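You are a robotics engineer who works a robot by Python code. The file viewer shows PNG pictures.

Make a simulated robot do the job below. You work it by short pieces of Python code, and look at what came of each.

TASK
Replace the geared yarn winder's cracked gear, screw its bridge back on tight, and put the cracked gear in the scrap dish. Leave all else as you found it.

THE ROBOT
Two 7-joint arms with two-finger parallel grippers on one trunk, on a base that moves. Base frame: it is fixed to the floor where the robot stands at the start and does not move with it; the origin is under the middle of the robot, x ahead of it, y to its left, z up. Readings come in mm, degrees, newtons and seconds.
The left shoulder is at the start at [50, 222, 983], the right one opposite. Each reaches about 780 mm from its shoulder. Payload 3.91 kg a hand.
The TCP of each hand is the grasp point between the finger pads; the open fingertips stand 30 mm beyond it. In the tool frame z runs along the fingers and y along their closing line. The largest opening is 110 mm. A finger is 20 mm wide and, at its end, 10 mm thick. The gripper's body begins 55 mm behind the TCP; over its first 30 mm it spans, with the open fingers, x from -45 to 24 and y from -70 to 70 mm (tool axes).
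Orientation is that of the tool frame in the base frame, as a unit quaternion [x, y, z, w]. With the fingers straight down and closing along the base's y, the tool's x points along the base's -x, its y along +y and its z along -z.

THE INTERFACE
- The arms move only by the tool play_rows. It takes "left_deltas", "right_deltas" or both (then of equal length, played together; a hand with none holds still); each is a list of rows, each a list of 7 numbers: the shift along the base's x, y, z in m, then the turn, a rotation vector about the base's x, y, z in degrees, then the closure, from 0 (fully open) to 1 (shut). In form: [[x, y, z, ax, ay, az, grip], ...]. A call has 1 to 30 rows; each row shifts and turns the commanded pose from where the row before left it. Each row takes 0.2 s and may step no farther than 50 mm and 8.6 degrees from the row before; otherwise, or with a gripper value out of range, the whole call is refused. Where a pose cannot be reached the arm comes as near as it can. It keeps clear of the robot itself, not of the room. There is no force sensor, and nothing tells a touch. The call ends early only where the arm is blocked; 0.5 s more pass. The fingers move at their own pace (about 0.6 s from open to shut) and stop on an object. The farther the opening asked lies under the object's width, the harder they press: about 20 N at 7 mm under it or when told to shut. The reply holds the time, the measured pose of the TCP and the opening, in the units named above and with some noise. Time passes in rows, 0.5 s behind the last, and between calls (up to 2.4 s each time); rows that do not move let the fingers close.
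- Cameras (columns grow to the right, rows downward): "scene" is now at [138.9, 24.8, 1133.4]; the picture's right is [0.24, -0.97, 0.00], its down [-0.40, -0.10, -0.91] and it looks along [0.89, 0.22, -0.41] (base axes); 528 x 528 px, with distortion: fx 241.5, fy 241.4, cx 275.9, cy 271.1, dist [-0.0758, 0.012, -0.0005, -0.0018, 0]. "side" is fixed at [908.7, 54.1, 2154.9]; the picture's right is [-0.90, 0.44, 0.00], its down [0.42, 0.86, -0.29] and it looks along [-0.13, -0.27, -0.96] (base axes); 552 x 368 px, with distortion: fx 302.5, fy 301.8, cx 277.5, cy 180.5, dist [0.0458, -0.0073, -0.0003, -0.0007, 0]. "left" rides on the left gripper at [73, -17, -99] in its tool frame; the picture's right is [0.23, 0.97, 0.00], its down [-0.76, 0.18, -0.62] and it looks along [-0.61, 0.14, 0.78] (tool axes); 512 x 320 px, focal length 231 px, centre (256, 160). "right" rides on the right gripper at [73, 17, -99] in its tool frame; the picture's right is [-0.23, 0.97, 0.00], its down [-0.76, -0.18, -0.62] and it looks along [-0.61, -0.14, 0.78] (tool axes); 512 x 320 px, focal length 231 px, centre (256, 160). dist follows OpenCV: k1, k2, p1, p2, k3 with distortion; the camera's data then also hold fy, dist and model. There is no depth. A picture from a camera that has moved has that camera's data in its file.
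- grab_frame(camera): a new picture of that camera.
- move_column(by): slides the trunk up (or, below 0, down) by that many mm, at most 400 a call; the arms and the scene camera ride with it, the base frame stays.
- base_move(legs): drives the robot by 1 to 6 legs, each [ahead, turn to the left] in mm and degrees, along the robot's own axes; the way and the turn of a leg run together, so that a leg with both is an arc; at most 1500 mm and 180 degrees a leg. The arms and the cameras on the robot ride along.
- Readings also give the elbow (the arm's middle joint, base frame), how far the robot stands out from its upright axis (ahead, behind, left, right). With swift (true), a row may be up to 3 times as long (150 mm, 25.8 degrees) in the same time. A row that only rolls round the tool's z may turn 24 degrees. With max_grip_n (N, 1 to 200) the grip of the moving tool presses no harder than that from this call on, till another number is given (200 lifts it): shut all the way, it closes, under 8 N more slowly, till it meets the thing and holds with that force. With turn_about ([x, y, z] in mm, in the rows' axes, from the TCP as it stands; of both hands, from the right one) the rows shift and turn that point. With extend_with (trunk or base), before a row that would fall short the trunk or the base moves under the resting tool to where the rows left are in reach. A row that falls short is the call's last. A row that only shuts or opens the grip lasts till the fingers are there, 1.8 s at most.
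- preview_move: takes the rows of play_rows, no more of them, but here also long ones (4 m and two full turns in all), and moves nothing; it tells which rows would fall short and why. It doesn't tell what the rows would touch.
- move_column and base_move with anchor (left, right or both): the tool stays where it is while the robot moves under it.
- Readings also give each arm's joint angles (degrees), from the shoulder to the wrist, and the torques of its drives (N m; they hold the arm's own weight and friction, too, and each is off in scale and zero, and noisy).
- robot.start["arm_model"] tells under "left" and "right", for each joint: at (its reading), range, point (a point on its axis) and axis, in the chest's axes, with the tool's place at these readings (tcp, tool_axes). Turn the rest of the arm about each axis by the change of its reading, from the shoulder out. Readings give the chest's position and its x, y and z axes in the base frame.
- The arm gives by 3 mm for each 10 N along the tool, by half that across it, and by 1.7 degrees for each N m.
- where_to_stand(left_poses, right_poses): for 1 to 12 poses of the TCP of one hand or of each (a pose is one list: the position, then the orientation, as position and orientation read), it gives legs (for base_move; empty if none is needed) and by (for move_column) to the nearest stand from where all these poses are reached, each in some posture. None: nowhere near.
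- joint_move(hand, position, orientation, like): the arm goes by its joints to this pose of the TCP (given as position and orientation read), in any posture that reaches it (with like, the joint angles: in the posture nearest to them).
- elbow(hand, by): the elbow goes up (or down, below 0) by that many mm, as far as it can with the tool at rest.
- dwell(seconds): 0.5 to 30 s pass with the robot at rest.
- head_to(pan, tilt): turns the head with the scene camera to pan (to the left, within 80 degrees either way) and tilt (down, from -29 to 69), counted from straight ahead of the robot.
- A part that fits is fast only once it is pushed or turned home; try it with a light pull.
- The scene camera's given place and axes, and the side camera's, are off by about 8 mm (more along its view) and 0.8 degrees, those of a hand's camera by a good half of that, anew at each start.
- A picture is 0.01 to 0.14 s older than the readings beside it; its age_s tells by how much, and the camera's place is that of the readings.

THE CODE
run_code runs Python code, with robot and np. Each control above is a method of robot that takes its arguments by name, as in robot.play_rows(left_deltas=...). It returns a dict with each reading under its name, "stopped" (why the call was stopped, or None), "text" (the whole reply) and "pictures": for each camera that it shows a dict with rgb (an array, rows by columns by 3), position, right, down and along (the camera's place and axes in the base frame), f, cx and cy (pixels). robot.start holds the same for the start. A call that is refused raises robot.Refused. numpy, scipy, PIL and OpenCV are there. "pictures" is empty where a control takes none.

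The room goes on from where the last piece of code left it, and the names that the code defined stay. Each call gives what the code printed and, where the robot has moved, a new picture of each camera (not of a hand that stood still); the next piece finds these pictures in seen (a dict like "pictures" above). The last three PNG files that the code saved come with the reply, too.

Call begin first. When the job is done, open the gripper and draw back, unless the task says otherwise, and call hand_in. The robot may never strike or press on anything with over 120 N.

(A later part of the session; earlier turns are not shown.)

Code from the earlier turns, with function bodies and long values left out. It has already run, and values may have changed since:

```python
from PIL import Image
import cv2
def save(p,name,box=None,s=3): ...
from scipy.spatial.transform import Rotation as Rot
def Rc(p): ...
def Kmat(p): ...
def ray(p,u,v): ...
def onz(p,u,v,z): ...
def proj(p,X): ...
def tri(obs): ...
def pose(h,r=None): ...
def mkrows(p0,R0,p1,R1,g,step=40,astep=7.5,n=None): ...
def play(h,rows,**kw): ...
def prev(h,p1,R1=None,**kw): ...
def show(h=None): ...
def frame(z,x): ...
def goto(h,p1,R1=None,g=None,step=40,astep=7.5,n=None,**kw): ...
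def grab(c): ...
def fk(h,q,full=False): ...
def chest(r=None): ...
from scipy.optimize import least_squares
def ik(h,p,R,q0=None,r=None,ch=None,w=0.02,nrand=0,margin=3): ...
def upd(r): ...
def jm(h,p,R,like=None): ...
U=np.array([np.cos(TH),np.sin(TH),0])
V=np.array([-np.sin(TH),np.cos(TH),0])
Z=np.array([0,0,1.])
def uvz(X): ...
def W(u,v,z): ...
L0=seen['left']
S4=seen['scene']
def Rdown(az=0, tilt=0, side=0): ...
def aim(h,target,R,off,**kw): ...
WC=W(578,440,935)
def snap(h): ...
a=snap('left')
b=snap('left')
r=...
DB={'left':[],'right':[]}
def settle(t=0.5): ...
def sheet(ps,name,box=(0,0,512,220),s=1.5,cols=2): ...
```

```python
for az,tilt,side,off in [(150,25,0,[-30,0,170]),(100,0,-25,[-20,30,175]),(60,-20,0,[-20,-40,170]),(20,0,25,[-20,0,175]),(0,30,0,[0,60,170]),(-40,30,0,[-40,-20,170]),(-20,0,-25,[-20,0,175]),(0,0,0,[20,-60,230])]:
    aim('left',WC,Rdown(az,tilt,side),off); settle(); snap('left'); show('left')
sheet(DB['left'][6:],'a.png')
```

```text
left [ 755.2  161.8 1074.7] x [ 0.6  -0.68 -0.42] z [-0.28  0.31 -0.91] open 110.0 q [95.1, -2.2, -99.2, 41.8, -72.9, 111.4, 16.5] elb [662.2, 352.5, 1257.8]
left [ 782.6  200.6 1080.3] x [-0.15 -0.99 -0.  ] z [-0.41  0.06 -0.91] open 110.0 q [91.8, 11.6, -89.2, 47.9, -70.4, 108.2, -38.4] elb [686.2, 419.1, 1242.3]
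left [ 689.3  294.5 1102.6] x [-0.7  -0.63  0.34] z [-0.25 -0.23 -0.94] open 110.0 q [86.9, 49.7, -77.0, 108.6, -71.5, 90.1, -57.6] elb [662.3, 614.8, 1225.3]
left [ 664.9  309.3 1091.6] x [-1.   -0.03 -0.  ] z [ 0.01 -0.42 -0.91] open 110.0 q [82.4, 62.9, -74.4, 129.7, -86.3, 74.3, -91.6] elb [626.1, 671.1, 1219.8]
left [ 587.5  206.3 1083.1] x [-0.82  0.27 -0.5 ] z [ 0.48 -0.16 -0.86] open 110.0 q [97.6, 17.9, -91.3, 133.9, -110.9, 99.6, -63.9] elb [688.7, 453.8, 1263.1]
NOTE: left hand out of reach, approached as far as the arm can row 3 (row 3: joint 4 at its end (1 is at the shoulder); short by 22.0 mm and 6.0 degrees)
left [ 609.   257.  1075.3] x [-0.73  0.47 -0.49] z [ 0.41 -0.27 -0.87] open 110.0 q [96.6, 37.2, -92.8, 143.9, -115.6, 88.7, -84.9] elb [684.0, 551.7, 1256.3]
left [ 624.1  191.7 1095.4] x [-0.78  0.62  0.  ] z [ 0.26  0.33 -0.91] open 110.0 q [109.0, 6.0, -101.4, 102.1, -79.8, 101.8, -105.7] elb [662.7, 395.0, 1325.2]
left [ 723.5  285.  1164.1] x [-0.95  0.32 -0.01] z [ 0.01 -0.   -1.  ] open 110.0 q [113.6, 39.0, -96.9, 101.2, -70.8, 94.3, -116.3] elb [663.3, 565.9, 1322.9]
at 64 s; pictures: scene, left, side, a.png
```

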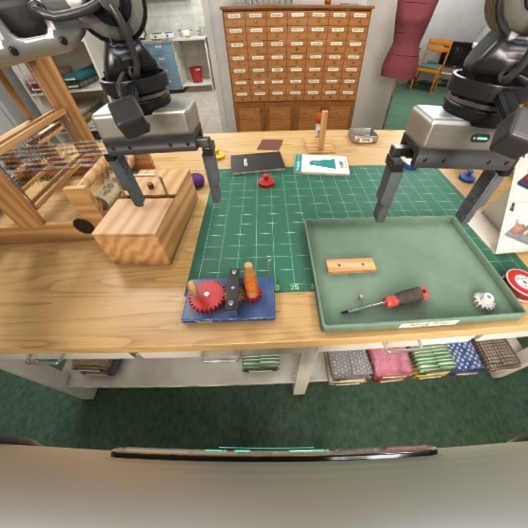

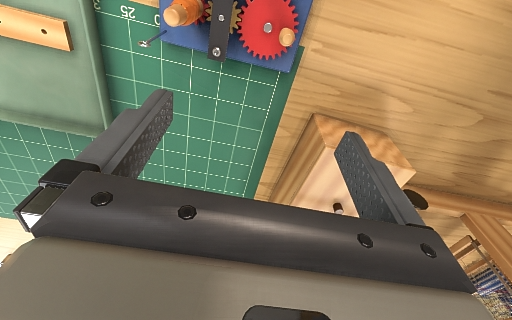

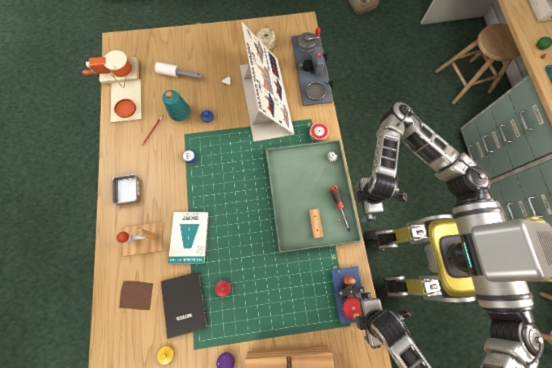

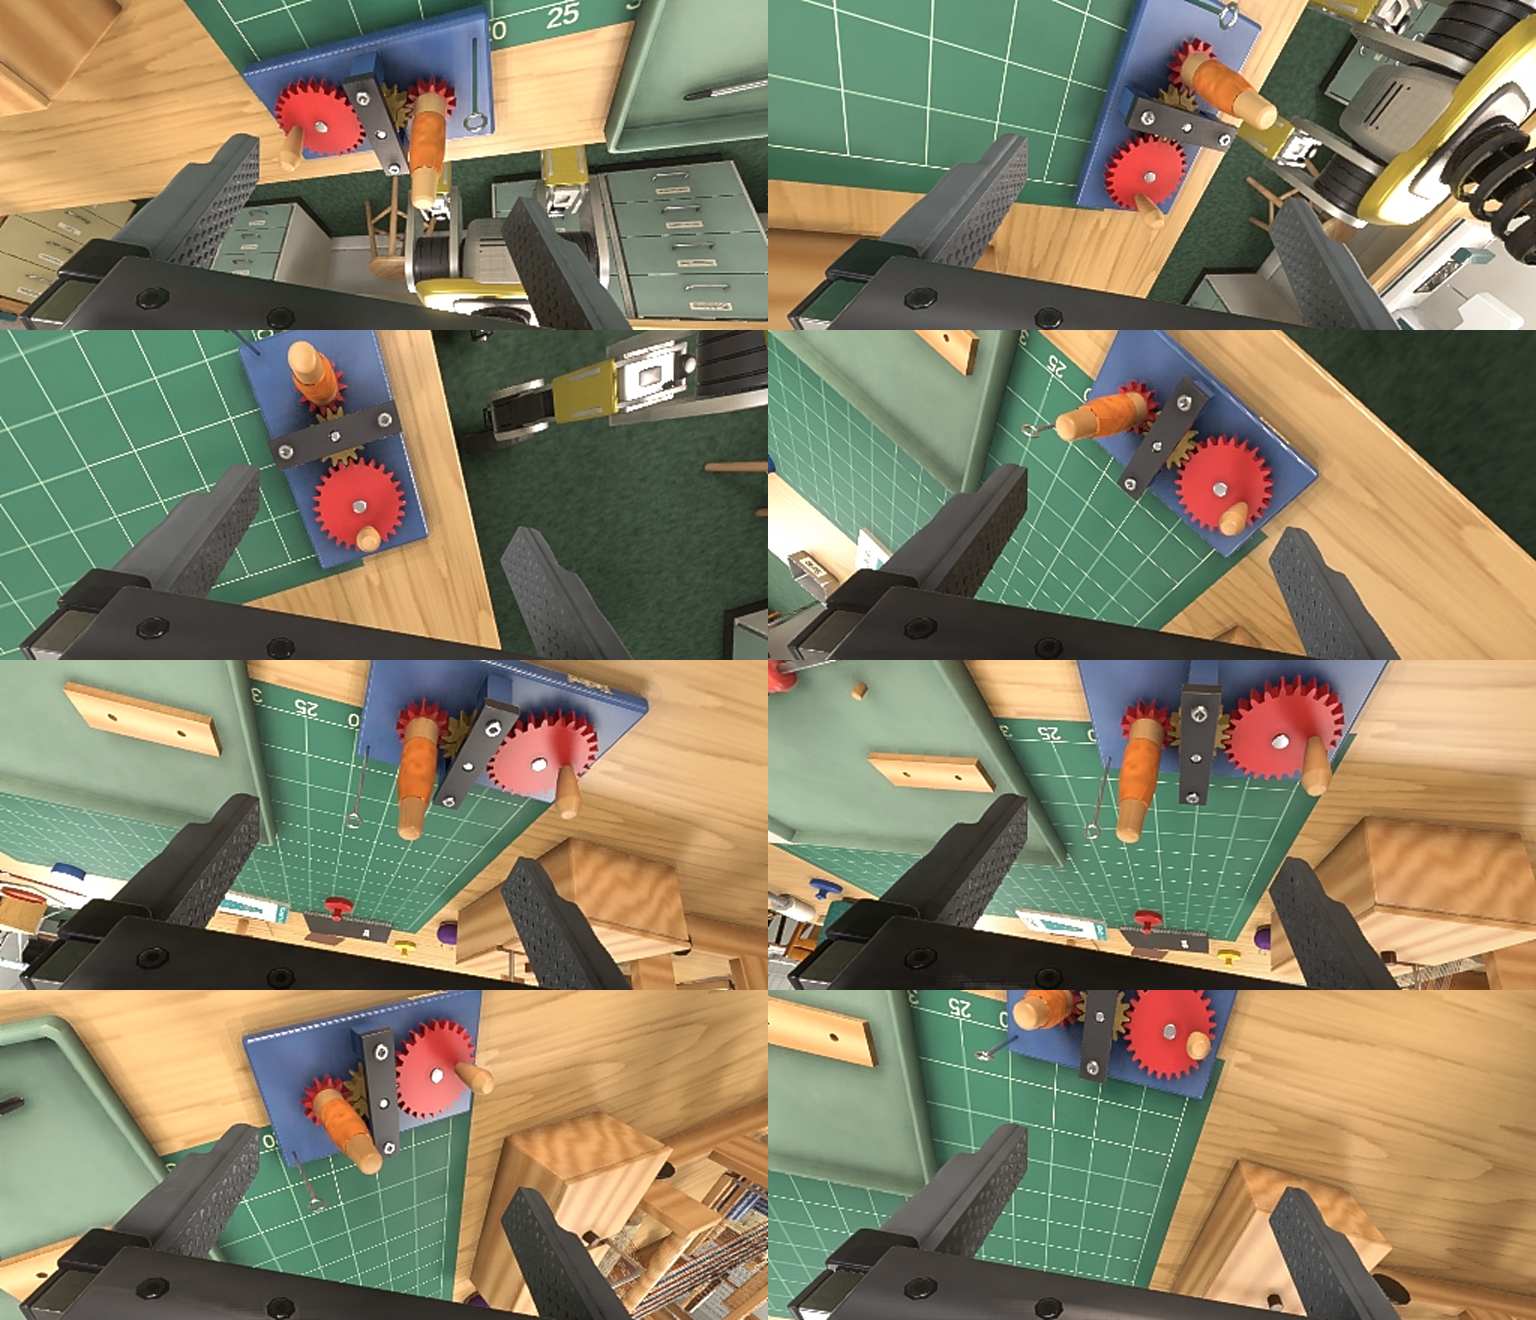

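```python
goto('left',W(520,680,1170),Rdown(0)); show('left')
goto('right',W(560,350,1130),Rdown(0))
for az,tilt,side,off in [(0,0,0,[-10,0,140]),(45,0,0,[0,0,135]),(-50,0,0,[0,0,135]),(-100,0,0,[0,0,135]),(-150,0,0,[0,0,135]),(-195,0,0,[0,0,135]),(-110,20,0,[-30,0,170]),(-80,0,15,[-20,-30,175]),(-30,0,25,[-20,0,175]),(0,30,0,[0,-40,170]),(20,25,0,[-40,20,170]),(20,0,-20,[-20,-30,175]),(0,0,0,[0,60,220])]:
    aim('right',WC,Rdown(az,tilt,side),off); settle(); snap('right'); show('right')
sheet(DB['right'],'a.png',s=1,cols=3)
```

```text
left [ 706.1  483.3 1170.2] x [-0.95  0.31 -0.  ] z [-0. -0. -1.] open 110.0 q [118.9, 76.2, -95.9, 117.9, -73.1, 106.1, -134.0] elb [569.8, 720.1, 1270.1]
right [ 678.7  241.3 1076.8] x [-0.95  0.31  0.  ] z [ 0.  0. -1.] open 110.1 q [95.6, -2.7, -90.0, 80.6, -84.5, 90.7, -98.6] elb [527.1, -4.3, 1263.0]
right [ 685.7  234.5 1068.7] x [-0.89 -0.45  0.  ] z [-0. -0. -1.] open 110.1 q [93.9, -2.2, -89.6, 79.0, -86.1, 91.0, -145.8] elb [529.4, -6.9, 1253.4]
right [ 687.8  236.4 1069.1] x [-0.37  0.93 -0.01] z [-0.   -0.01 -1.  ] open 110.1 q [95.6, -2.7, -91.4, 78.5, -84.4, 89.8, -50.6] elb [529.9, -5.1, 1262.0]
right [ 686.5  237.1 1070.7] x [0.47 0.88 0.  ] z [ 0.  0. -1.] open 110.1 q [98.3, -2.5, -94.0, 78.8, -81.0, 87.3, -1.2] elb [530.0, -4.9, 1271.1]
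right [ 687.7  235.8 1070.1] x [0.98 0.2  0.  ] z [-0.  0. -1.] open 110.1 q [99.9, -2.6, -96.0, 78.7, -79.0, 85.6, 48.6] elb [526.3, -4.3, 1276.2]
right [ 686.6  236.6 1069.4] x [ 0.83 -0.55 -0.  ] z [-0. -0. -1.] open 110.1 q [101.6, -3.1, -98.1, 78.4, -76.5, 84.1, 93.0] elb [526.4, 1.5, 1286.3]
NOTE: right hand out of reach, approached as far as the arm can row 8 (row 8: joint 2 at its end (1 is at the shoulder); short by 8.0 mm and 7.0 degrees)
right [ 716.8  272.6 1079.4] x [ 0.95  0.25 -0.2 ] z [-0.18 -0.11 -0.98] open 110.1 q [95.9, -23.4, -91.4, 42.8, -80.7, 103.2, 31.2] elb [537.0, 104.1, 1250.3]
NOTE: right hand out of reach, approached as far as the arm can row 5 (row 5: joint 2 at its end (1 is at the shoulder); short by 3.0 mm and 4.0 degrees)
right [ 736.8  259.9 1085.7] x [ 0.7   0.7  -0.15] z [-0.18 -0.03 -0.98] open 110.1 q [94.8, -23.1, -90.3, 36.2, -80.4, 101.7, -5.0] elb [538.7, 99.0, 1259.2]
NOTE: right hand out of reach, approached as far as the arm can row 1 (row 1: joint 2 at its end (1 is at the shoulder); short by 4.0 mm and 5.0 degrees)
right [ 737.3  261.4 1085.5] x [ 0.67  0.73 -0.16] z [-0.19 -0.04 -0.98] open 110.1 q [94.7, -23.5, -90.3, 35.5, -80.4, 102.1, -7.2] elb [535.5, 104.1, 1259.0]
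right [ 619.7  299.9 1083.9] x [-0.82  0.27 -0.5 ] z [ 0.47 -0.17 -0.87] open 110.1 q [108.9, -13.3, -98.3, 103.8, -102.1, 86.8, -63.5] elb [523.9, 52.9, 1326.6]
right [ 577.8  215.6 1070.1] x [-0.91 -0.03 -0.42] z [ 0.42  0.02 -0.91] open 110.1 q [107.3, 10.7, -100.6, 127.3, -106.1, 75.9, -81.7] elb [494.1, -63.9, 1317.7]
right [ 665.5  204.2 1110.2] x [-1.   -0.04 -0.  ] z [-0.01  0.34 -0.94] open 110.1 q [97.4, 15.1, -88.8, 91.5, -71.1, 76.7, -126.7] elb [493.0, -91.2, 1273.5]
right [ 669.   177.3 1156.5] x [-0.95  0.32  0.  ] z [-0.  0. -1.] open 110.1 q [110.0, 8.3, -93.4, 85.7, -70.2, 91.1, -104.7] elb [492.6, -52.2, 1336.4]
at 95 s; pictures: scene, right, left, side, a.png
```

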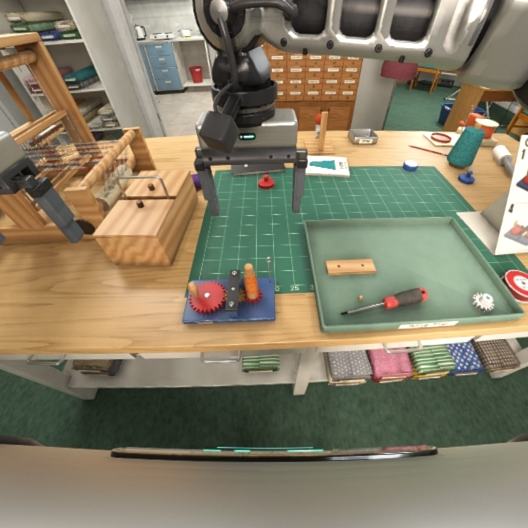

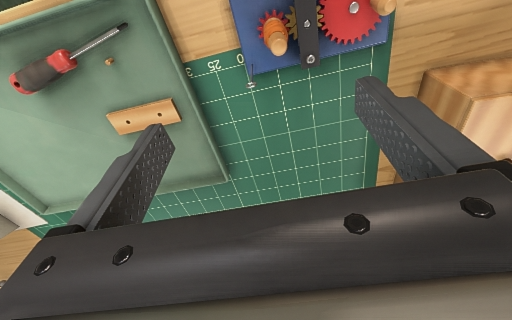

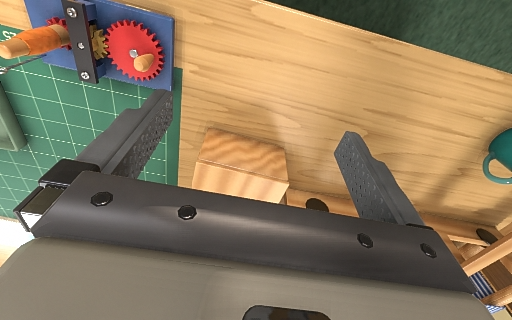

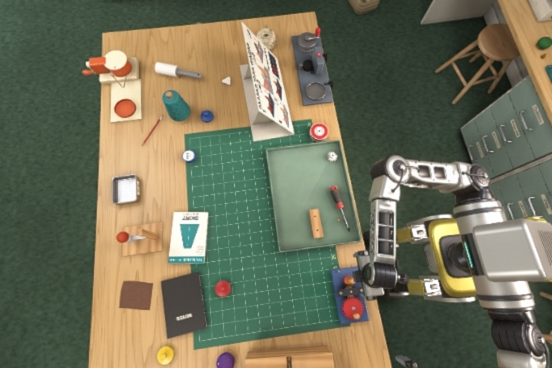

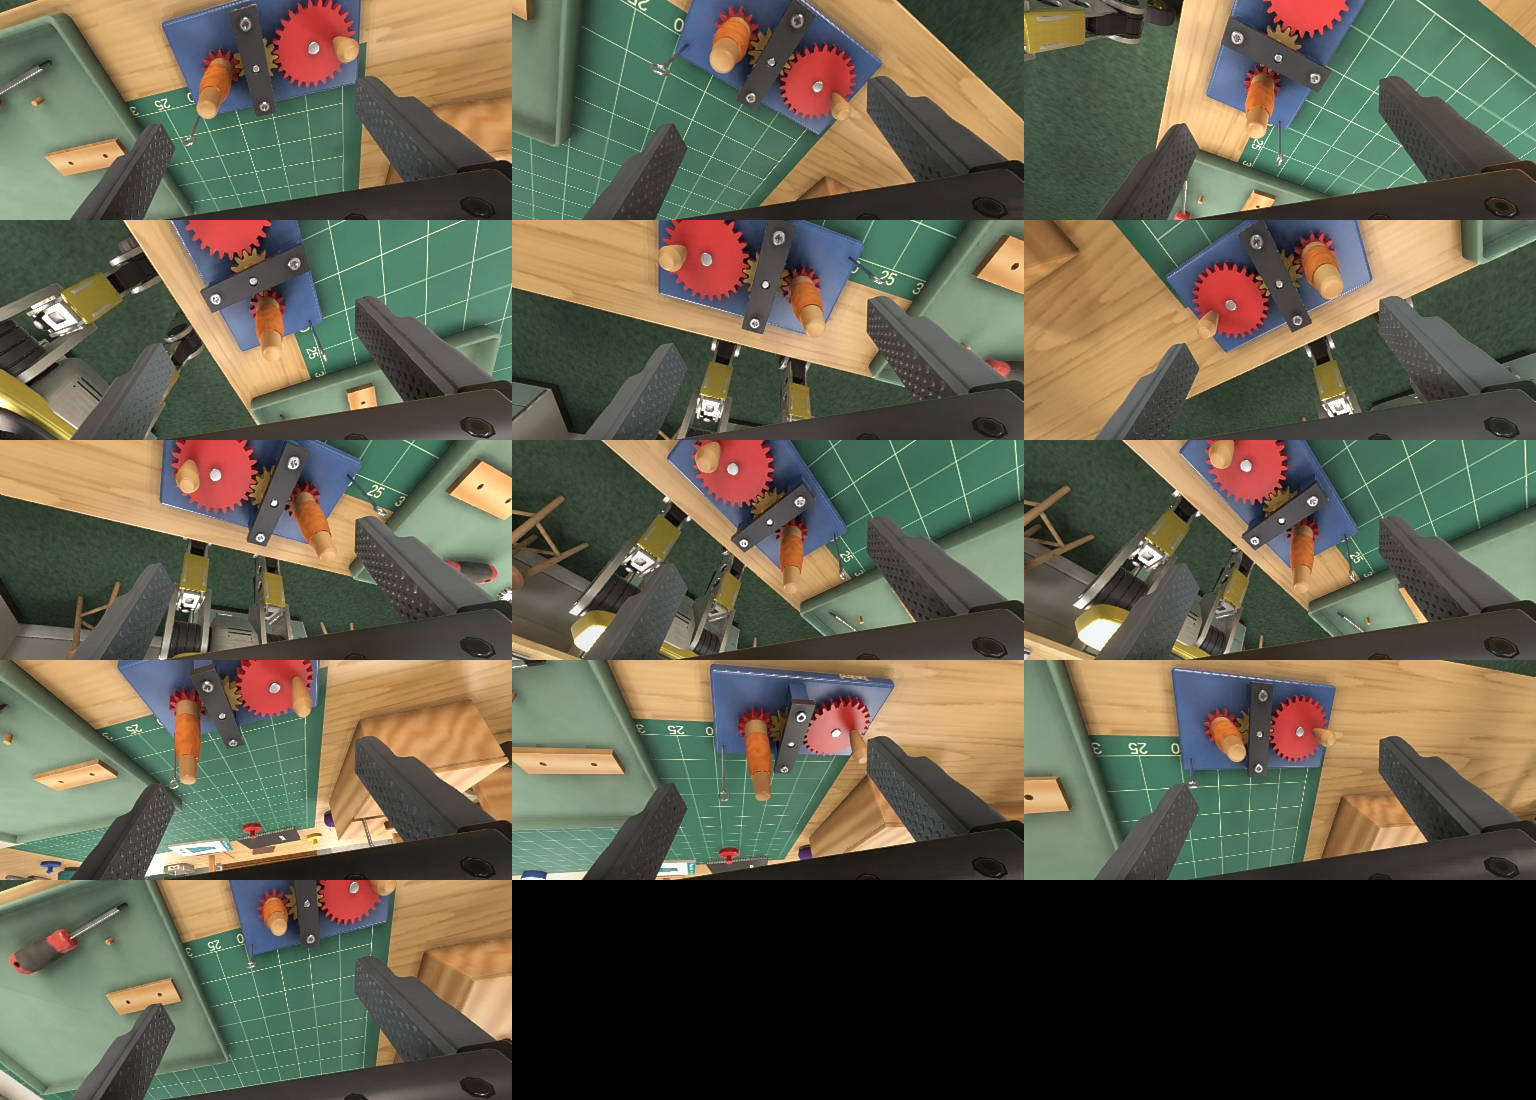

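```python
import pickle
def rect(p,u0,u1,v0,v1,z,s=4,interp=cv2.INTER_CUBIC):
    # picture: up = +u (away from robot), left = +v
    us=u1-np.arange(int((u1-u0)*s))/s; vs=v1-np.arange(int((v1-v0)*s))/s
    X=us[:,None,None]*U+vs[None,:,None]*V+z*Z
    Y=(X-p['position'])@Rc(p); x=Y[...,0]/Y[...,2]; y=Y[...,1]/Y[...,2]
    if p.get('dist') is not None:
        k1,k2,p1_,p2_,k3=p['dist']; r2=x*x+y*y; f=1+k1*r2+k2*r2*r2
        x,y=x*f+2*p1_*x*y+p2_*(r2+2*x*x), y*f+p1_*(r2+2*y*y)+2*p2_*x*y
    mx=(x*p['f']+p['cx']-PO).astype(np.float32); my=(y*p.get('fy',p['f'])+p['cy']-PO).astype(np.float32)
    mx[Y[...,2]<=0]=-10
    return cv2.remap(p['rgb'],mx,my,interp)
PO=0.0
ims=[rect(p,500,850,280,600,891,2) for p in (DB['left'][1],DB['right'][0],DB['left'][2],DB['right'][2])]
Image.fromarray(np.vstack([np.hstack(ims[:2]),np.hstack(ims[2:])])).save('a.png')
```

```text
at 95 s; pictures: a.png
```

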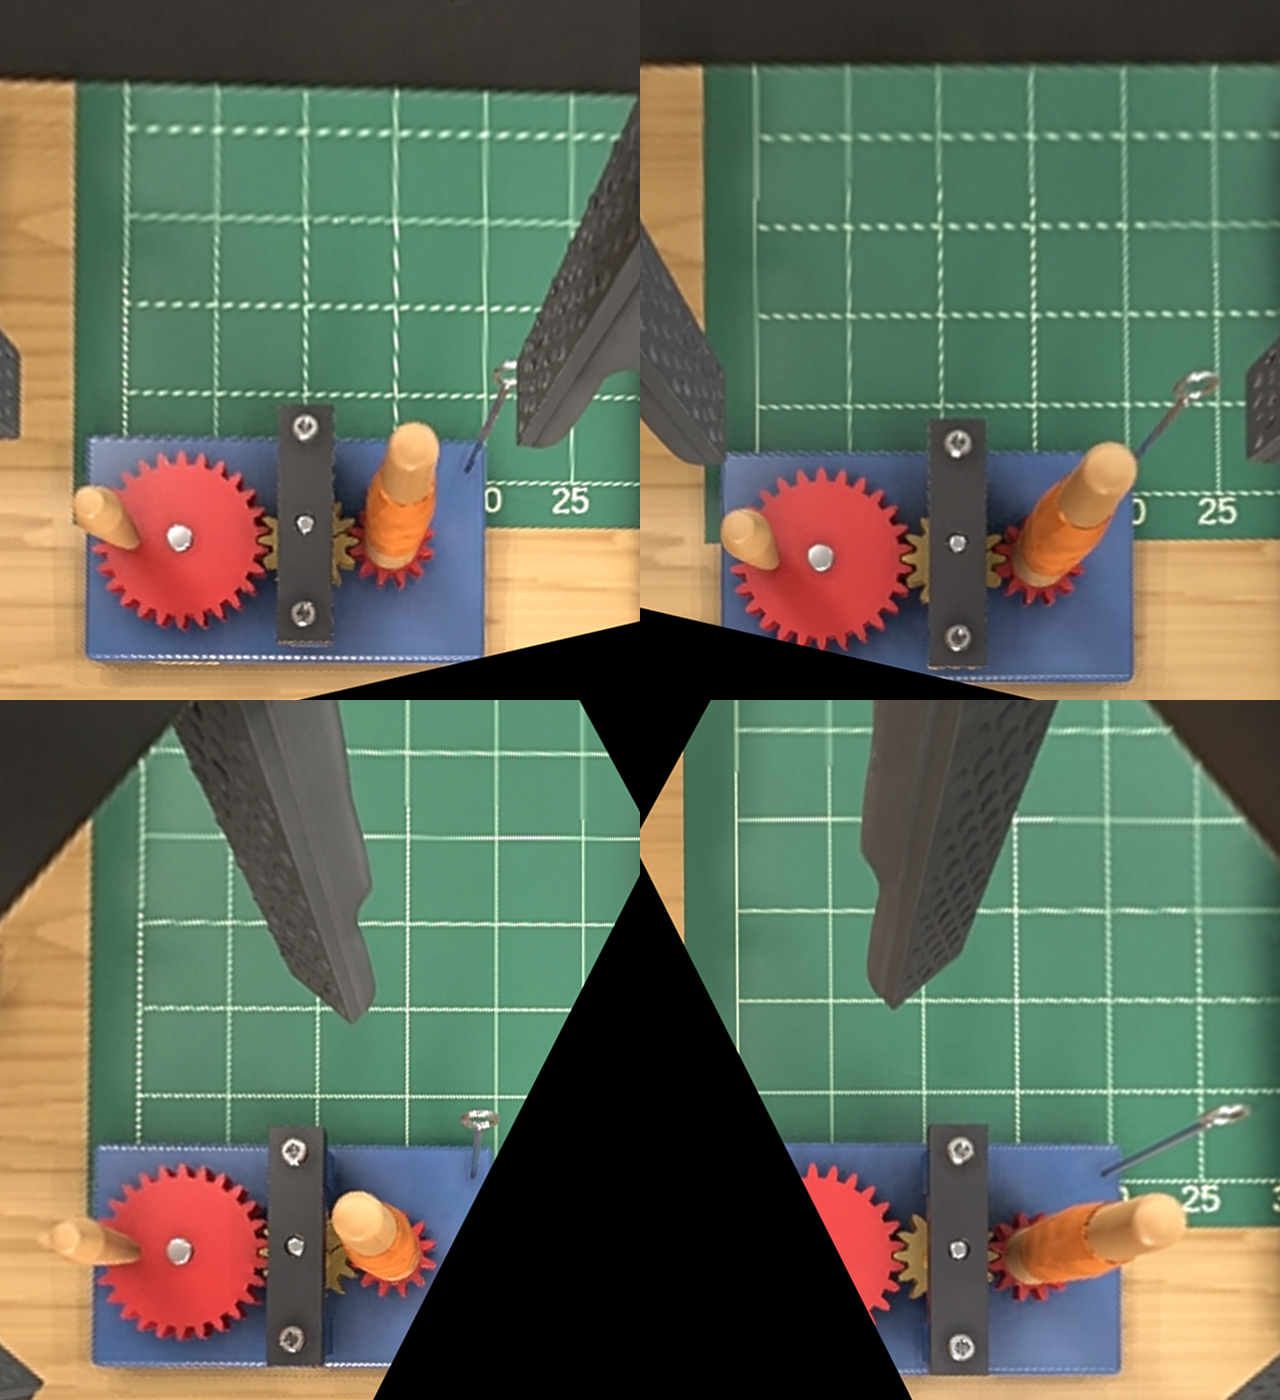

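```python
from scipy import ndimage as ndi
CAL={'left':np.zeros(6),'right':np.zeros(6)}
def cal(p,h=None,c=None):
    h=h or p['hand']; c=CAL[h] if c is None else c
    R=Rc(p); u_,s_,vt=np.linalg.svd(R); R=u_@vt
    R2=R@Rot.from_rotvec(c[3:6],degrees=True).as_matrix()
    q=dict(p); q['position']=np.array(p['position'])+R@c[:3]; q['right'],q['down'],q['along']=R2.T; q['hand']=h
    return q
def projn(p,X):
    Y=(np.atleast_2d(X)-p['position'])@Rc(p); return np.stack([Y[:,0]/Y[:,2]*p['f']+p['cx'],Y[:,1]/Y[:,2]*p['f']+p['cy']],1)
G=np.array([606.,538.,0.,44.7,45.3,891.])  # u0,v0,angle,pu,pv,z
def gridpt(ij,G):
    ij=np.atleast_2d(ij); a=np.radians(G[2]); du=ij[:,0]*G[3]; dv=-ij[:,1]*G[4]
    u=G[0]+du*np.cos(a)-dv*np.sin(a); v=G[1]+du*np.sin(a)+dv*np.cos(a)
    return u[:,None]*U+v[:,None]*V+G[5]*Z
def detect(p0,G,win=14):
    p=cal(p0); s=2; u0,u1,v0,v1=580,880,250,570
    im=rect(p,u0,u1,v0,v1,G[5],s).astype(np.float32)
    g=im.mean(2); med=np.stack([cv2.medianBlur(im[...,k].astype(np.uint8),21) for k in range(3)],2).astype(float)
    green=(med[...,1]>med[...,0]*1.45)&(med[...,1]>med[...,2]*1.08)&(med[...,1]>70)
    e=np.clip(g-med.mean(2),0,None)
    eh=ndi.gaussian_filter(e,(1.2,0)); eh=ndi.uniform_filter1d(eh,51,axis=1)
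    ev=ndi.gaussian_filter(e,(0,1.2)); ev=ndi.uniform_filter1d(ev,51,axis=0)
    out=[]
    for i in range(0,6):
        for j in range(1,7):
            X=uvz(gridpt([i,j],G)[0]); r0=int(round((u1-X[0])*s)); c0=int(round((v1-X[1])*s)); w=int(win*s)
            if r0-w<26 or c0-w<26 or r0+w>g.shape[0]-26 or c0+w>g.shape[1]-26: continue
            a=eh[r0-w:r0+w+1,c0]; b=ev[r0,c0-w:c0+w+1]; ia=a.argmax(); ib=b.argmax()
            if min(ia,ib)<2 or max(ia,ib)>2*w-2: continue
            r1=r0-w+ia; c1=c0-w+ib
            if not green[r1-27:r1+28,c1-27:c1+28].all(): continue
            a=eh[r1-5:r1+6,c1]; b=ev[r1-0,c1-5:c1+6]
            if a.max()<12 or b.max()<12: continue
            def cen(a):
                a=np.clip(a-0.5*(a.max()+a.min()),0,None); return (a*np.arange(-5,6)).sum()/a.sum()
            Xw=W(u1-(r1+cen(a))/s,v1-(c1+cen(b))/s,G[5])
            out.append((i,j,*projn(p,Xw)[0]))
    return np.array(out).reshape(-1,4)
ALL=DB['left']+DB['right']
def bundle(dets,G):
    def f(x):
        res=[]
        for p,d in zip(ALL,dets):
            if len(d)==0: continue
            c=x[:6] if p['hand']=='left' else x[6:12]
            res.append((projn(cal(p,c=c),gridpt(d[:,:2],x[12:18]))-d[:,2:]).ravel())
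        res.append(np.r_[x[:3],x[6:9]]*0.03)
        return np.concatenate(res)
    o=least_squares(f,np.r_[CAL['left'],CAL['right'],G],loss='soft_l1',f_scale=0.3); return o
for it,win in enumerate([14,8,4]):
    dets=[detect(p,G,win) for p in ALL]; print([len(d) for d in dets])
    o=bundle(dets,G); CAL['left']=o.x[:6];CAL['right']=o.x[6:12];G=o.x[12:]
    print(CAL,G,np.sqrt((o.fun**2).mean()),np.median(abs(o.fun)))
J=o.jac; print(np.sqrt(np.diag(np.linalg.inv(J.T@J)))*0.2)
for p,d in zip(ALL,dets):
    if len(d): e=projn(cal(p),gridpt(d[:,:2],G))-d[:,2:]; print(p['hand'],len(d),e.mean(0),e.std(0))
```

```text
[6, 9, 11, 3, 0, 2, 0, 5, 11, 3, 7, 1, 2, 14, 9, 8, 7, 0, 0, 0, 0, 0, 0, 0, 0, 6, 17]
{'left': array([ 0.88,  1.48, -5.93, -0.1 , -0.85, -0.74]), 'right': array([ 0.63,  4.27, 11.27, -0.4 , -0.66,  0.7 ])} [615.6  537.76  -0.06  46.47  47.4  879.79] 0.5830228426832107 0.31458927407358317
[4, 5, 10, 3, 0, 2, 0, 5, 11, 1, 2, 1, 1, 12, 9, 7, 5, 5, 0, 0, 0, 5, 5, 0, 2, 5, 16]
{'left': array([ 1.85,  2.  , -5.93, -0.09, -0.99, -0.7 ]), 'right': array([ 0.16,  6.36, 10.34, -0.16, -0.58,  0.83])} [615.85 538.23  -0.2   46.31  47.37 881.  ] 0.6281264672753215 0.37455511627992166
[4, 5, 9, 3, 0, 2, 0, 5, 11, 1, 2, 1, 2, 12, 9, 7, 5, 4, 0, 0, 0, 5, 5, 1, 2, 6, 17]
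{'left': array([ 0.8 ,  1.96, -5.86, -0.06, -0.79, -0.76]), 'right': array([ 1.24,  6.08, 10.48, -0.17, -0.66,  0.64])} [615.82 538.45  -0.08  46.26  47.42 880.43] 0.6345927504723123 0.3760098978987898
[0.53 0.4  0.53 0.07 0.09 0.07 0.63 0.5  0.5  0.07 0.1  0.08 0.2  0.21 0.09 0.08 0.08 0.31]
left 4 [ 0.66 -0.47] [0.15 0.03]
left 5 [-0.03 -0.41] [0.19 0.08]
left 9 [1.64 0.28] [0.26 0.39]
left 3 [-1.13  1.52] [0.27 0.07]
left 2 [-0.33  0.25] [0.31 0.24]
left 5 [-0.17 -0.4 ] [0.15 0.12]
left 11 [-0.48 -0.05] [0.19 0.37]
left 1 [-0.22  0.62] [0. 0.]
left 2 [0.14 0.18] [0.01 0.  ]
left 1 [-0.56  0.24] [0. 0.]
left 2 [0.69 0.3 ] [0.1  0.07]
left 12 [ 0.06 -0.04] [0.25 0.18]
right 9 [-0.53  0.04] [0.22 0.29]
right 7 [ 0.63 -1.36] [0.39 0.2 ]
right 5 [-0.51  0.48] [0.49 0.31]
right 4 [-0.03  0.47] [0.3  0.19]
right 5 [ 0.02 -0.35] [0.29 0.3 ]
right 5 [0.68 0.2 ] [0.24 0.26]
right 1 [-0.47  0.49] [0. 0.]
right 2 [-1.25  0.39] [0.1  0.16]
right 6 [0.86 0.48] [0.43 0.22]
right 17 [-0.05 -0.24] [0.29 0.29]
at 95 s; pictures: none, as the robot has not moved
```

```python
PT={'near':W(538,441,930),'far':W(619,441,930),'pin':W(578.5,441,930),'cap':W(578,495,910)}
def blob(p0,X,rad,kind,win=11,s=6):
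    p=cal(p0); u,v,z=uvz(X); uv=projn(p,X)[0]
    if not(12<uv[0]<500 and 10<uv[1]<190): return None,None
    im=rect(p,u-win,u+win,v-win,v+win,z,s).astype(np.float32)
    g=im[...,1] if kind=='cap' else im.mean(2)
    yy,xx=np.mgrid[-int(rad*s+2*s):int(rad*s+2*s)+1,-int(rad*s+2*s):int(rad*s+2*s)+1]; rr=np.hypot(xx,yy)/s
    # circular edge score
    gs=ndi.gaussian_filter(np.clip(g,0,170),1.5); gy,gx=np.gradient(gs)
    w=np.exp(-((rr-rad)/0.5)**2); kx=-w*xx/(rr*s+1e-6); ky=-w*yy/(rr*s+1e-6)
    sc=cv2.filter2D(gx,-1,kx.astype(np.float32))+cv2.filter2D(gy,-1,ky.astype(np.float32))
    m=int((rad+0.5)*s); sc[:m]=sc[-m:]=-1e9; sc[:,:m]=sc[:,-m:]=-1e9
    r,c=np.unravel_index(sc.argmax(),sc.shape)
    vis=im.clip(0,255).astype(np.uint8).copy(); cv2.circle(vis,(int(c),int(r)),int(rad*s),(0,255,0),1)
    return projn(p,W(u+win-r/s,v+win-c/s,z))[0],vis
RAD={'near':4.7,'far':4.7,'pin':3.0,'cap':5.3}
def findall():
    obs={k:[] for k in PT}; rows=[]
    for k in PT:
        row=[]
        for i,p in enumerate(ALL):
            uv,vis=blob(p,PT[k],RAD[k],k)
            if uv is not None: obs[k].append((i,uv))
            row.append(cv2.resize(vis,(110,110)) if vis is not None else np.zeros((110,110,3),np.uint8))
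        row.append(row[0]*0); rows+= [np.hstack(row[:14]),np.hstack(row[14:28])]
    Image.fromarray(np.vstack(rows)).save('a.png'); return obs
for it in range(2):
    obs=findall()
    for k in PT:
        X,e=tri([(cal(ALL[i]),*uv) for i,uv in obs[k]]); 
        good=[o for o,ee in zip(obs[k],e) if ee<2.5*np.median(e)+0.5]
        X,e=tri([(cal(ALL[i]),*uv) for i,uv in good]); PT[k]=X; print(k,uvz(X),len(good),np.median(e))
```

```text
near [535.48 441.14 935.69] 24 1.6739830913761298
far [616.6  439.95 935.39] 27 1.3751254565720075
pin [575.01 440.55 932.8 ] 27 1.4706280110819758
cap [575.36 500.06 910.62] 21 0.8499706754709453
near [535.06 440.89 936.15] 25 1.6539931663124778
far [615.96 439.92 936.73] 27 1.2652822423157033
pin [575.01 440.52 932.76] 27 1.4803176688121247
cap [575.36 501.32 911.23] 24 1.8013097649169343
at 95 s; pictures: a.png
```

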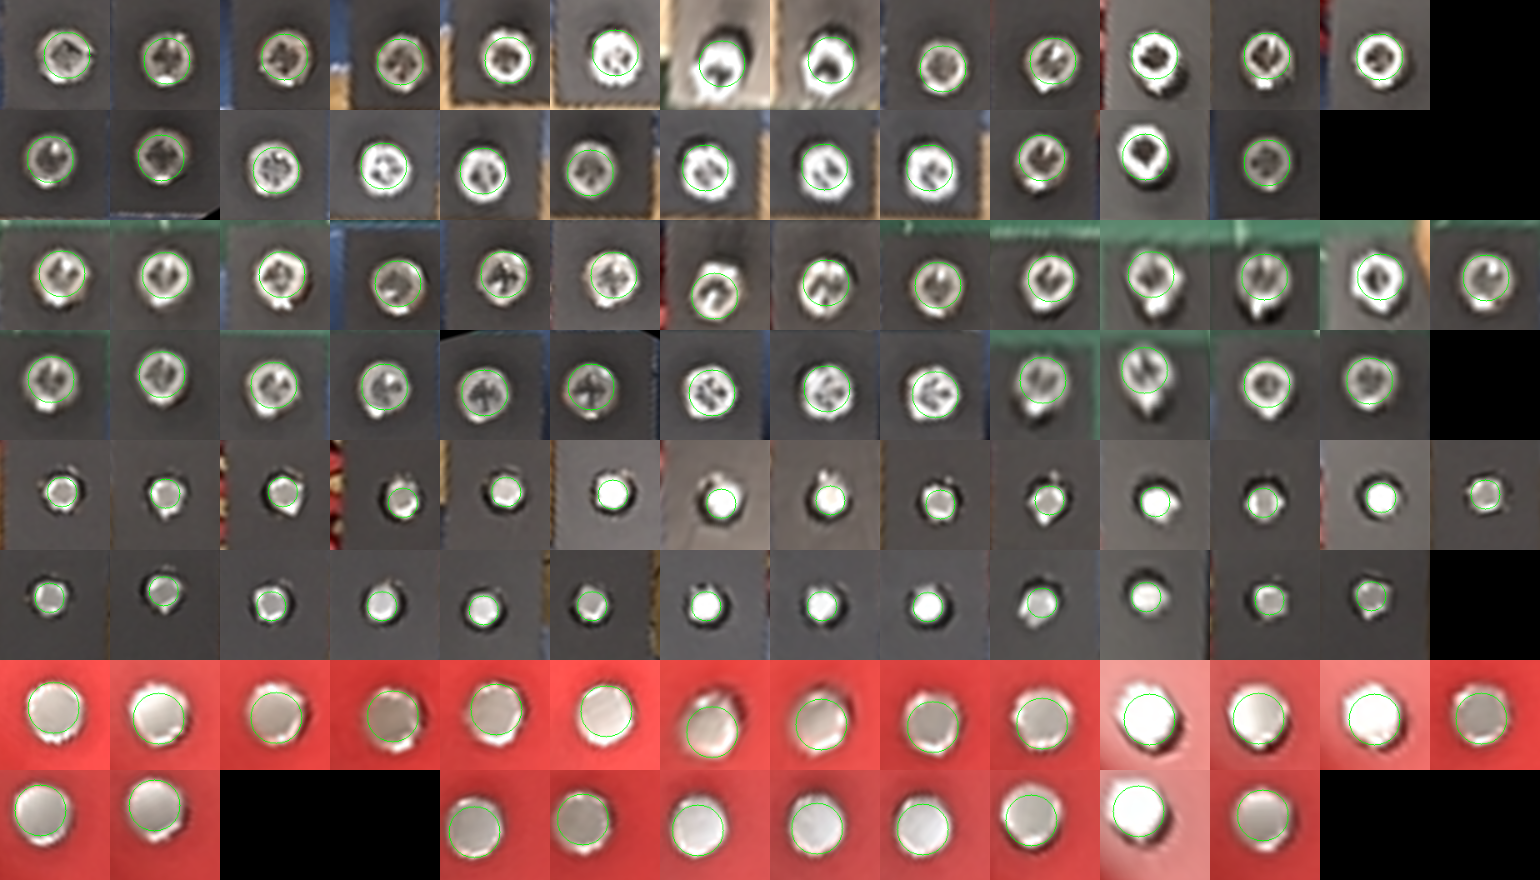

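```python
RAD['cap']=6.0; RAD['near']=RAD['far']=4.9; RAD['pin']=3.1
keys=list(PT)
def bundle2(dets,obs,G,extra=False):
    def f(x,split=False):
        res=[];cams=[]
        for p in ALL:
            q=cal(p,c=x[:6] if p['hand']=='left' else x[6:12])
            if extra:
                q['f']=q['f']+x[33 if p['hand']=='left' else 34]
                if p['hand']=='right': q['position']=q['position']+x[30:33]
            cams.append(q)
        per=[[] for p in ALL]
        for i,(q,d) in enumerate(zip(cams,dets)):
            if len(d): e=projn(q,gridpt(d[:,:2],x[12:18]))-d[:,2:]; res.append(e.ravel()*min(1,np.sqrt(4/len(d)))); per[i]+=list(e)
        for j,k in enumerate(keys):
            for i,uv in obs[k]: e=projn(cams[i],x[18+3*j:21+3*j])[0]-uv; res.append(e); per[i].append(e)
        res.append(np.r_[x[:3],x[6:9]]*0.05)
        return per if split else np.concatenate(res)
    x0=np.r_[CAL['left'],CAL['right'],G,np.concatenate([PT[k] for k in keys])]
    if extra: x0=np.r_[x0,0,0,0,0,0]
    o=least_squares(f,x0,loss='soft_l1',f_scale=0.6); o.per=f(o.x,True); return o
for it in range(2):
    obs=findall(); dets=[detect(p,G,5) for p in ALL]
    o=bundle2(dets,obs,G); CAL['left']=o.x[:6];CAL['right']=o.x[6:12];G=o.x[12:18]
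    for j,k in enumerate(keys): PT[k]=o.x[18+3*j:21+3*j]
    print(CAL,G,np.sqrt((o.fun**2).mean()),np.median(abs(o.fun)))
for k in keys: print(k,uvz(PT[k]))
for p,e in zip(ALL,o.per): e=np.array(e); print(p['hand'],len(e),e.mean(0),e.std(0))
o2=bundle2(dets,obs,G,True); print(o2.x[:18],o2.x[30:],np.sqrt((o2.fun**2).mean()))
```

```text
{'left': array([-1.55,  3.74, -6.71,  0.08, -0.46, -0.61]), 'right': array([ 2.09,  4.61,  9.75, -0.46, -0.68,  0.55])} [615.94 538.66  -0.01  46.32  47.43 880.61] 0.7927518555905245 0.41288872681804634
{'left': array([-1.71,  3.78, -6.58,  0.1 , -0.42, -0.62]), 'right': array([ 2.22,  4.61,  9.96, -0.43, -0.69,  0.52])} [615.92 538.76   0.02  46.28  47.46 880.48] 0.8007269961266589 0.40629071342000334
near [535.14 440.87 936.72]
far [616.18 440.23 936.65]
pin [575.44 440.64 932.63]
cap [575.86 501.58 911.59]
left 8 [ 1.37 -1.31] [0.52 0.31]
left 10 [ 0.32 -0.34] [0.3  0.26]
left 13 [1.6  0.44] [0.35 0.44]
left 7 [-1.32  1.42] [0.48 0.26]
left 4 [-1.05  0.09] [0.27 0.29]
left 6 [-0.65 -1.08] [0.23 0.5 ]
left 4 [-0.98 -1.54] [0.13 0.67]
left 9 [-0.18 -0.43] [0.45 0.36]
left 15 [-0.82  0.18] [0.24 0.41]
left 6 [0.08 0.61] [0.23 0.38]
left 6 [-0.2   0.21] [0.18 0.17]
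left 5 [0.11 0.32] [0.46 0.17]
left 6 [ 1.03 -0.02] [0.37 0.16]
left 15 [0.12 0.06] [0.28 0.15]
right 13 [-0.98 -0.1 ] [0.68 0.28]
right 10 [ 0.24 -1.29] [0.4  0.44]
right 9 [-0.68  0.8 ] [0.27 0.54]
right 8 [-0.05  0.68] [0.32 0.25]
right 4 [ 2.13 -0.03] [0.12 0.22]
right 4 [ 1.66 -1.03] [0.22 0.21]
right 4 [1.22 0.51] [0.26 0.25]
right 9 [ 0.07 -0.13] [0.27 0.4 ]
right 9 [0.61 0.49] [0.23 0.42]
right 4 [-1.51  0.17] [0.54 0.17]
right 6 [-1.48 -0.64] [0.4  0.75]
right 9 [0.49 0.22] [0.46 0.37]
right 18 [-0.21 -0.29] [0.39 0.23]
[ -0.59   2.03  -2.52   0.07  -0.64  -0.72   0.87   2.6   10.86  -0.64  -0.24   0.24 614.9  537.04   0.19  46.26  47.26 879.68] [-1.58 -2.37 -0.5  -1.6   0.22] 0.4918922105028061
at 95 s; pictures: a.png
```

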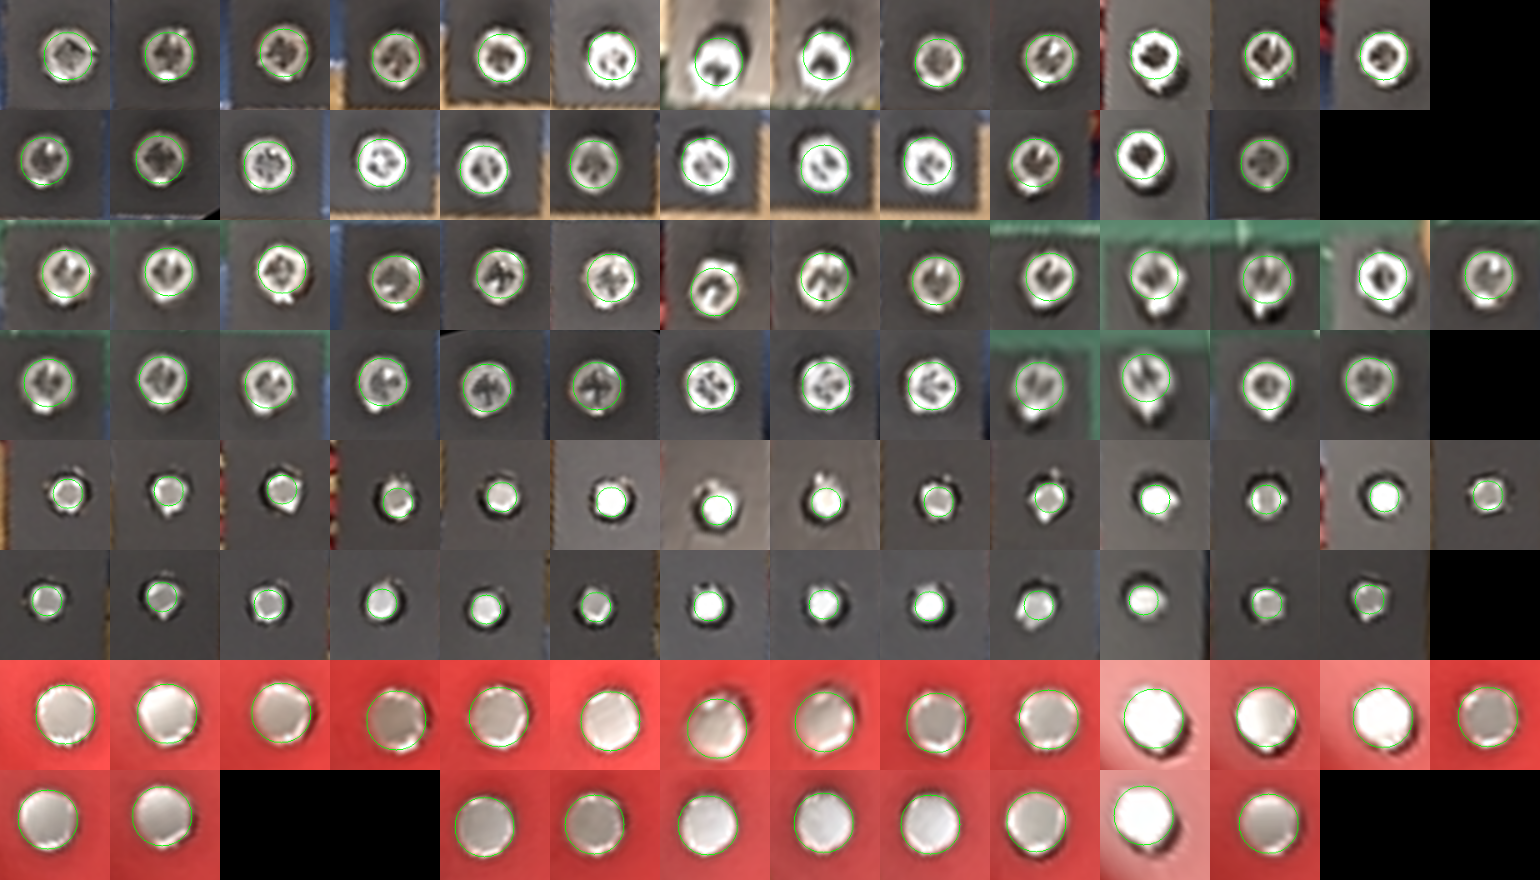

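```python
# nominal mounts from the start
MT={}
for h in ('left','right'):
    s=1 if h=='right' else -1
    p=robot.start['pictures'][h]; R0=Rot.from_quat(robot.start[h+'_orientation']).as_matrix()
    print(h,R0.T@(p['position']-np.array(robot.start[h+'_position'])), (R0.T@Rc(p)).round(4).tolist())
    al=np.array([-0.6077,-s*0.1408,0.7817]); al/=np.linalg.norm(al); rt=np.array([-s*0.2277,0.9738,0]); rt-=al*(al@rt); rt/=np.linalg.norm(rt)
    MT[h]=(np.array([73.3,s*17.1,-99.2]),np.array([rt,np.cross(al,rt),al]).T)
def toolof(p):
    t,M=MT[p['hand']]; R=Rc(p)@M.T; return np.array(p['position'])-R@t, R
def mkcam(p,c,b):
    # b: bias of the arm's reading: shift (base), turn (base) about the TCP
    q=cal(p,c=c); t,_=toolof(p); Rb=Rot.from_rotvec(b[3:6],degrees=True).as_matrix()
    q['position']=t+Rb@(q['position']-t)+b[:3]
    for k in ('right','down','along'): q[k]=Rb@q[k]
    return q
def bundle3(rotprior=0.5,shp=2):
    def f(x,split=False):
        res=[];cams=[]
        for p in ALL:
            l=p['hand']=='left'
            cams.append(mkcam(p,x[:6] if l else x[6:12],x[30:36] if l else x[36:42]))
        per=[[] for p in ALL]
        for i,(q,d) in enumerate(zip(cams,dets)):
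            if len(d): e=projn(q,gridpt(d[:,:2],x[12:18]))-d[:,2:]; res.append(e.ravel()*min(1,np.sqrt(4/len(d)))); per[i]+=list(e)
        for j,k in enumerate(keys):
            for i,uv in obs[k]: e=projn(cams[i],x[18+3*j:21+3*j])[0]-uv; res.append(e); per[i].append(e)
        res.append(np.r_[x[:3],x[6:9]]*0.05)
        res.append(np.r_[x[30:33],x[36:39]]*0.3/shp); res.append(np.r_[x[33:36],x[39:42]]*0.3/rotprior)
        return per if split else np.concatenate(res)
    x0=np.r_[CAL['left'],CAL['right'],G,np.concatenate([PT[k] for k in keys]),np.zeros(12)]
    o=least_squares(f,x0,loss='soft_l1',f_scale=0.6); o.per=f(o.x,True); return o
for rp in (0.001,0.5):
    o=bundle3(rp); print(rp,'\n',o.x[:6],o.x[6:12],o.x[12:18],'\n',o.x[30:36],o.x[36:42],np.sqrt((o.fun**2).mean()))
    print([np.array(e).mean(0).round(1).tolist() for e in o.per])
    print([uvz(o.x[18+3*j:21+3*j]) for j in range(4)])
def toolcam(h,c=None):
    t,M=MT[h]; p={'position':t,'right':M[:,0],'down':M[:,1],'along':M[:,2],'f':231.3,'cx':256.,'cy':160.,'hand':h}
    return cal(p,c=c)
ims=[]
for h,c,p in (('left',o.x[:6],DB['left'][1]),('right',o.x[6:12],DB['right'][0])):
    im=cv2.resize(p['rgb'][60:200,120:420],None,fx=5,fy=5,interpolation=cv2.INTER_CUBIC)
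    pts=np.array([[x,y,30] for x in (-10,10) for y in (-65,-55,55,65)]+[[x,y,0] for x in (-10,10) for y in (-55,55)])
    for cc,col in ((c,(255,0,0)),(np.zeros(6),(0,255,255))):
        for uv in projn(toolcam(h,cc),pts): cv2.circle(im,(int((uv[0]-120+.5)*5),int((uv[1]-60+.5)*5)),3,col,-1)
    ims.append(im)
Image.fromarray(np.vstack(ims)).save('a.png')
```

```text
left [ 73.4 -17.8 -99.8] [[0.2276, -0.7603, -0.6084], [0.9738, 0.1788, 0.1409], [0.0016, -0.6245, 0.7811]]
right [ 73.2  17.  -98.7] [[-0.2277, -0.7615, -0.6068], [0.9738, -0.179, -0.1407], [-0.0015, -0.6229, 0.7823]]
0.001 
 [-0.36  2.33 -4.41  0.12 -0.69 -0.72] [ 0.89  2.58 10.97 -0.65 -0.24  0.24] [615.34 538.43   0.18  46.29  47.27 879.87] 
 [ 0.77  1.18  0.26 -0.   -0.    0.  ] [-0.77 -1.18 -0.26  0.   -0.   -0.  ] 0.4868006307180848
[[0.4, -0.5], [-0.2, -0.2], [1.4, 0.1], [-0.6, 1.0], [0.1, 0.7], [0.3, 0.2], [0.2, -1.1], [0.2, -0.9], [-0.8, 0.0], [0.0, 0.3], [-0.2, -0.0], [-0.5, 0.1], [0.1, 0.3], [-0.2, -0.1], [-0.4, 0.1], [0.8, -0.3], [0.0, 0.5], [-0.2, 0.1], [0.7, -0.3], [0.2, -0.1], [0.0, 0.3], [-0.6, -0.6], [0.0, 0.0], [-0.4, 0.1], [-0.9, -0.2], [0.8, 0.4], [0.1, -0.2]]
[array([535.36, 440.9 , 936.09]), array([615.97, 440.41, 936.02]), array([575.32, 440.71, 932.17]), array([575.6, 501.4, 911.5])]
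0.5 
 [-0.71  2.23 -3.2   0.18 -0.67 -0.55] [-0.12  2.18 11.35 -0.68  0.28 -0.22] [615.41 537.3    0.13  46.18  47.11 880.44] 
 [ 0.5   1.65  0.13 -0.41 -0.07  0.13] [-0.5  -1.65 -0.13 -0.08  0.14 -0.8 ] 0.43318101752603433
[[0.5, -0.4], [-0.3, -0.2], [1.3, -0.1], [-0.8, 0.9], [0.2, 0.5], [0.3, 0.1], [-0.0, -0.7], [0.3, -0.5], [-0.6, 0.2], [0.1, 0.2], [-0.4, -0.0], [-0.7, -0.0], [0.1, 0.6], [-0.1, -0.3], [-0.5, 0.4], [0.5, 0.0], [-0.1, 0.6], [-0.4, -0.0], [0.5, -0.3], [-0.1, -0.1], [0.2, -0.0], [-0.4, -0.5], [0.2, 0.2], [0.3, -0.1], [-0.2, -0.2], [0.4, -0.0], [0.1, -0.1]]
[array([535.66, 440.25, 936.04]), array([616.03, 439.73, 936.08]), array([575.51, 440.02, 932.21]), array([575.86, 500.4 , 911.29])]
at 95 s; pictures: a.png
```

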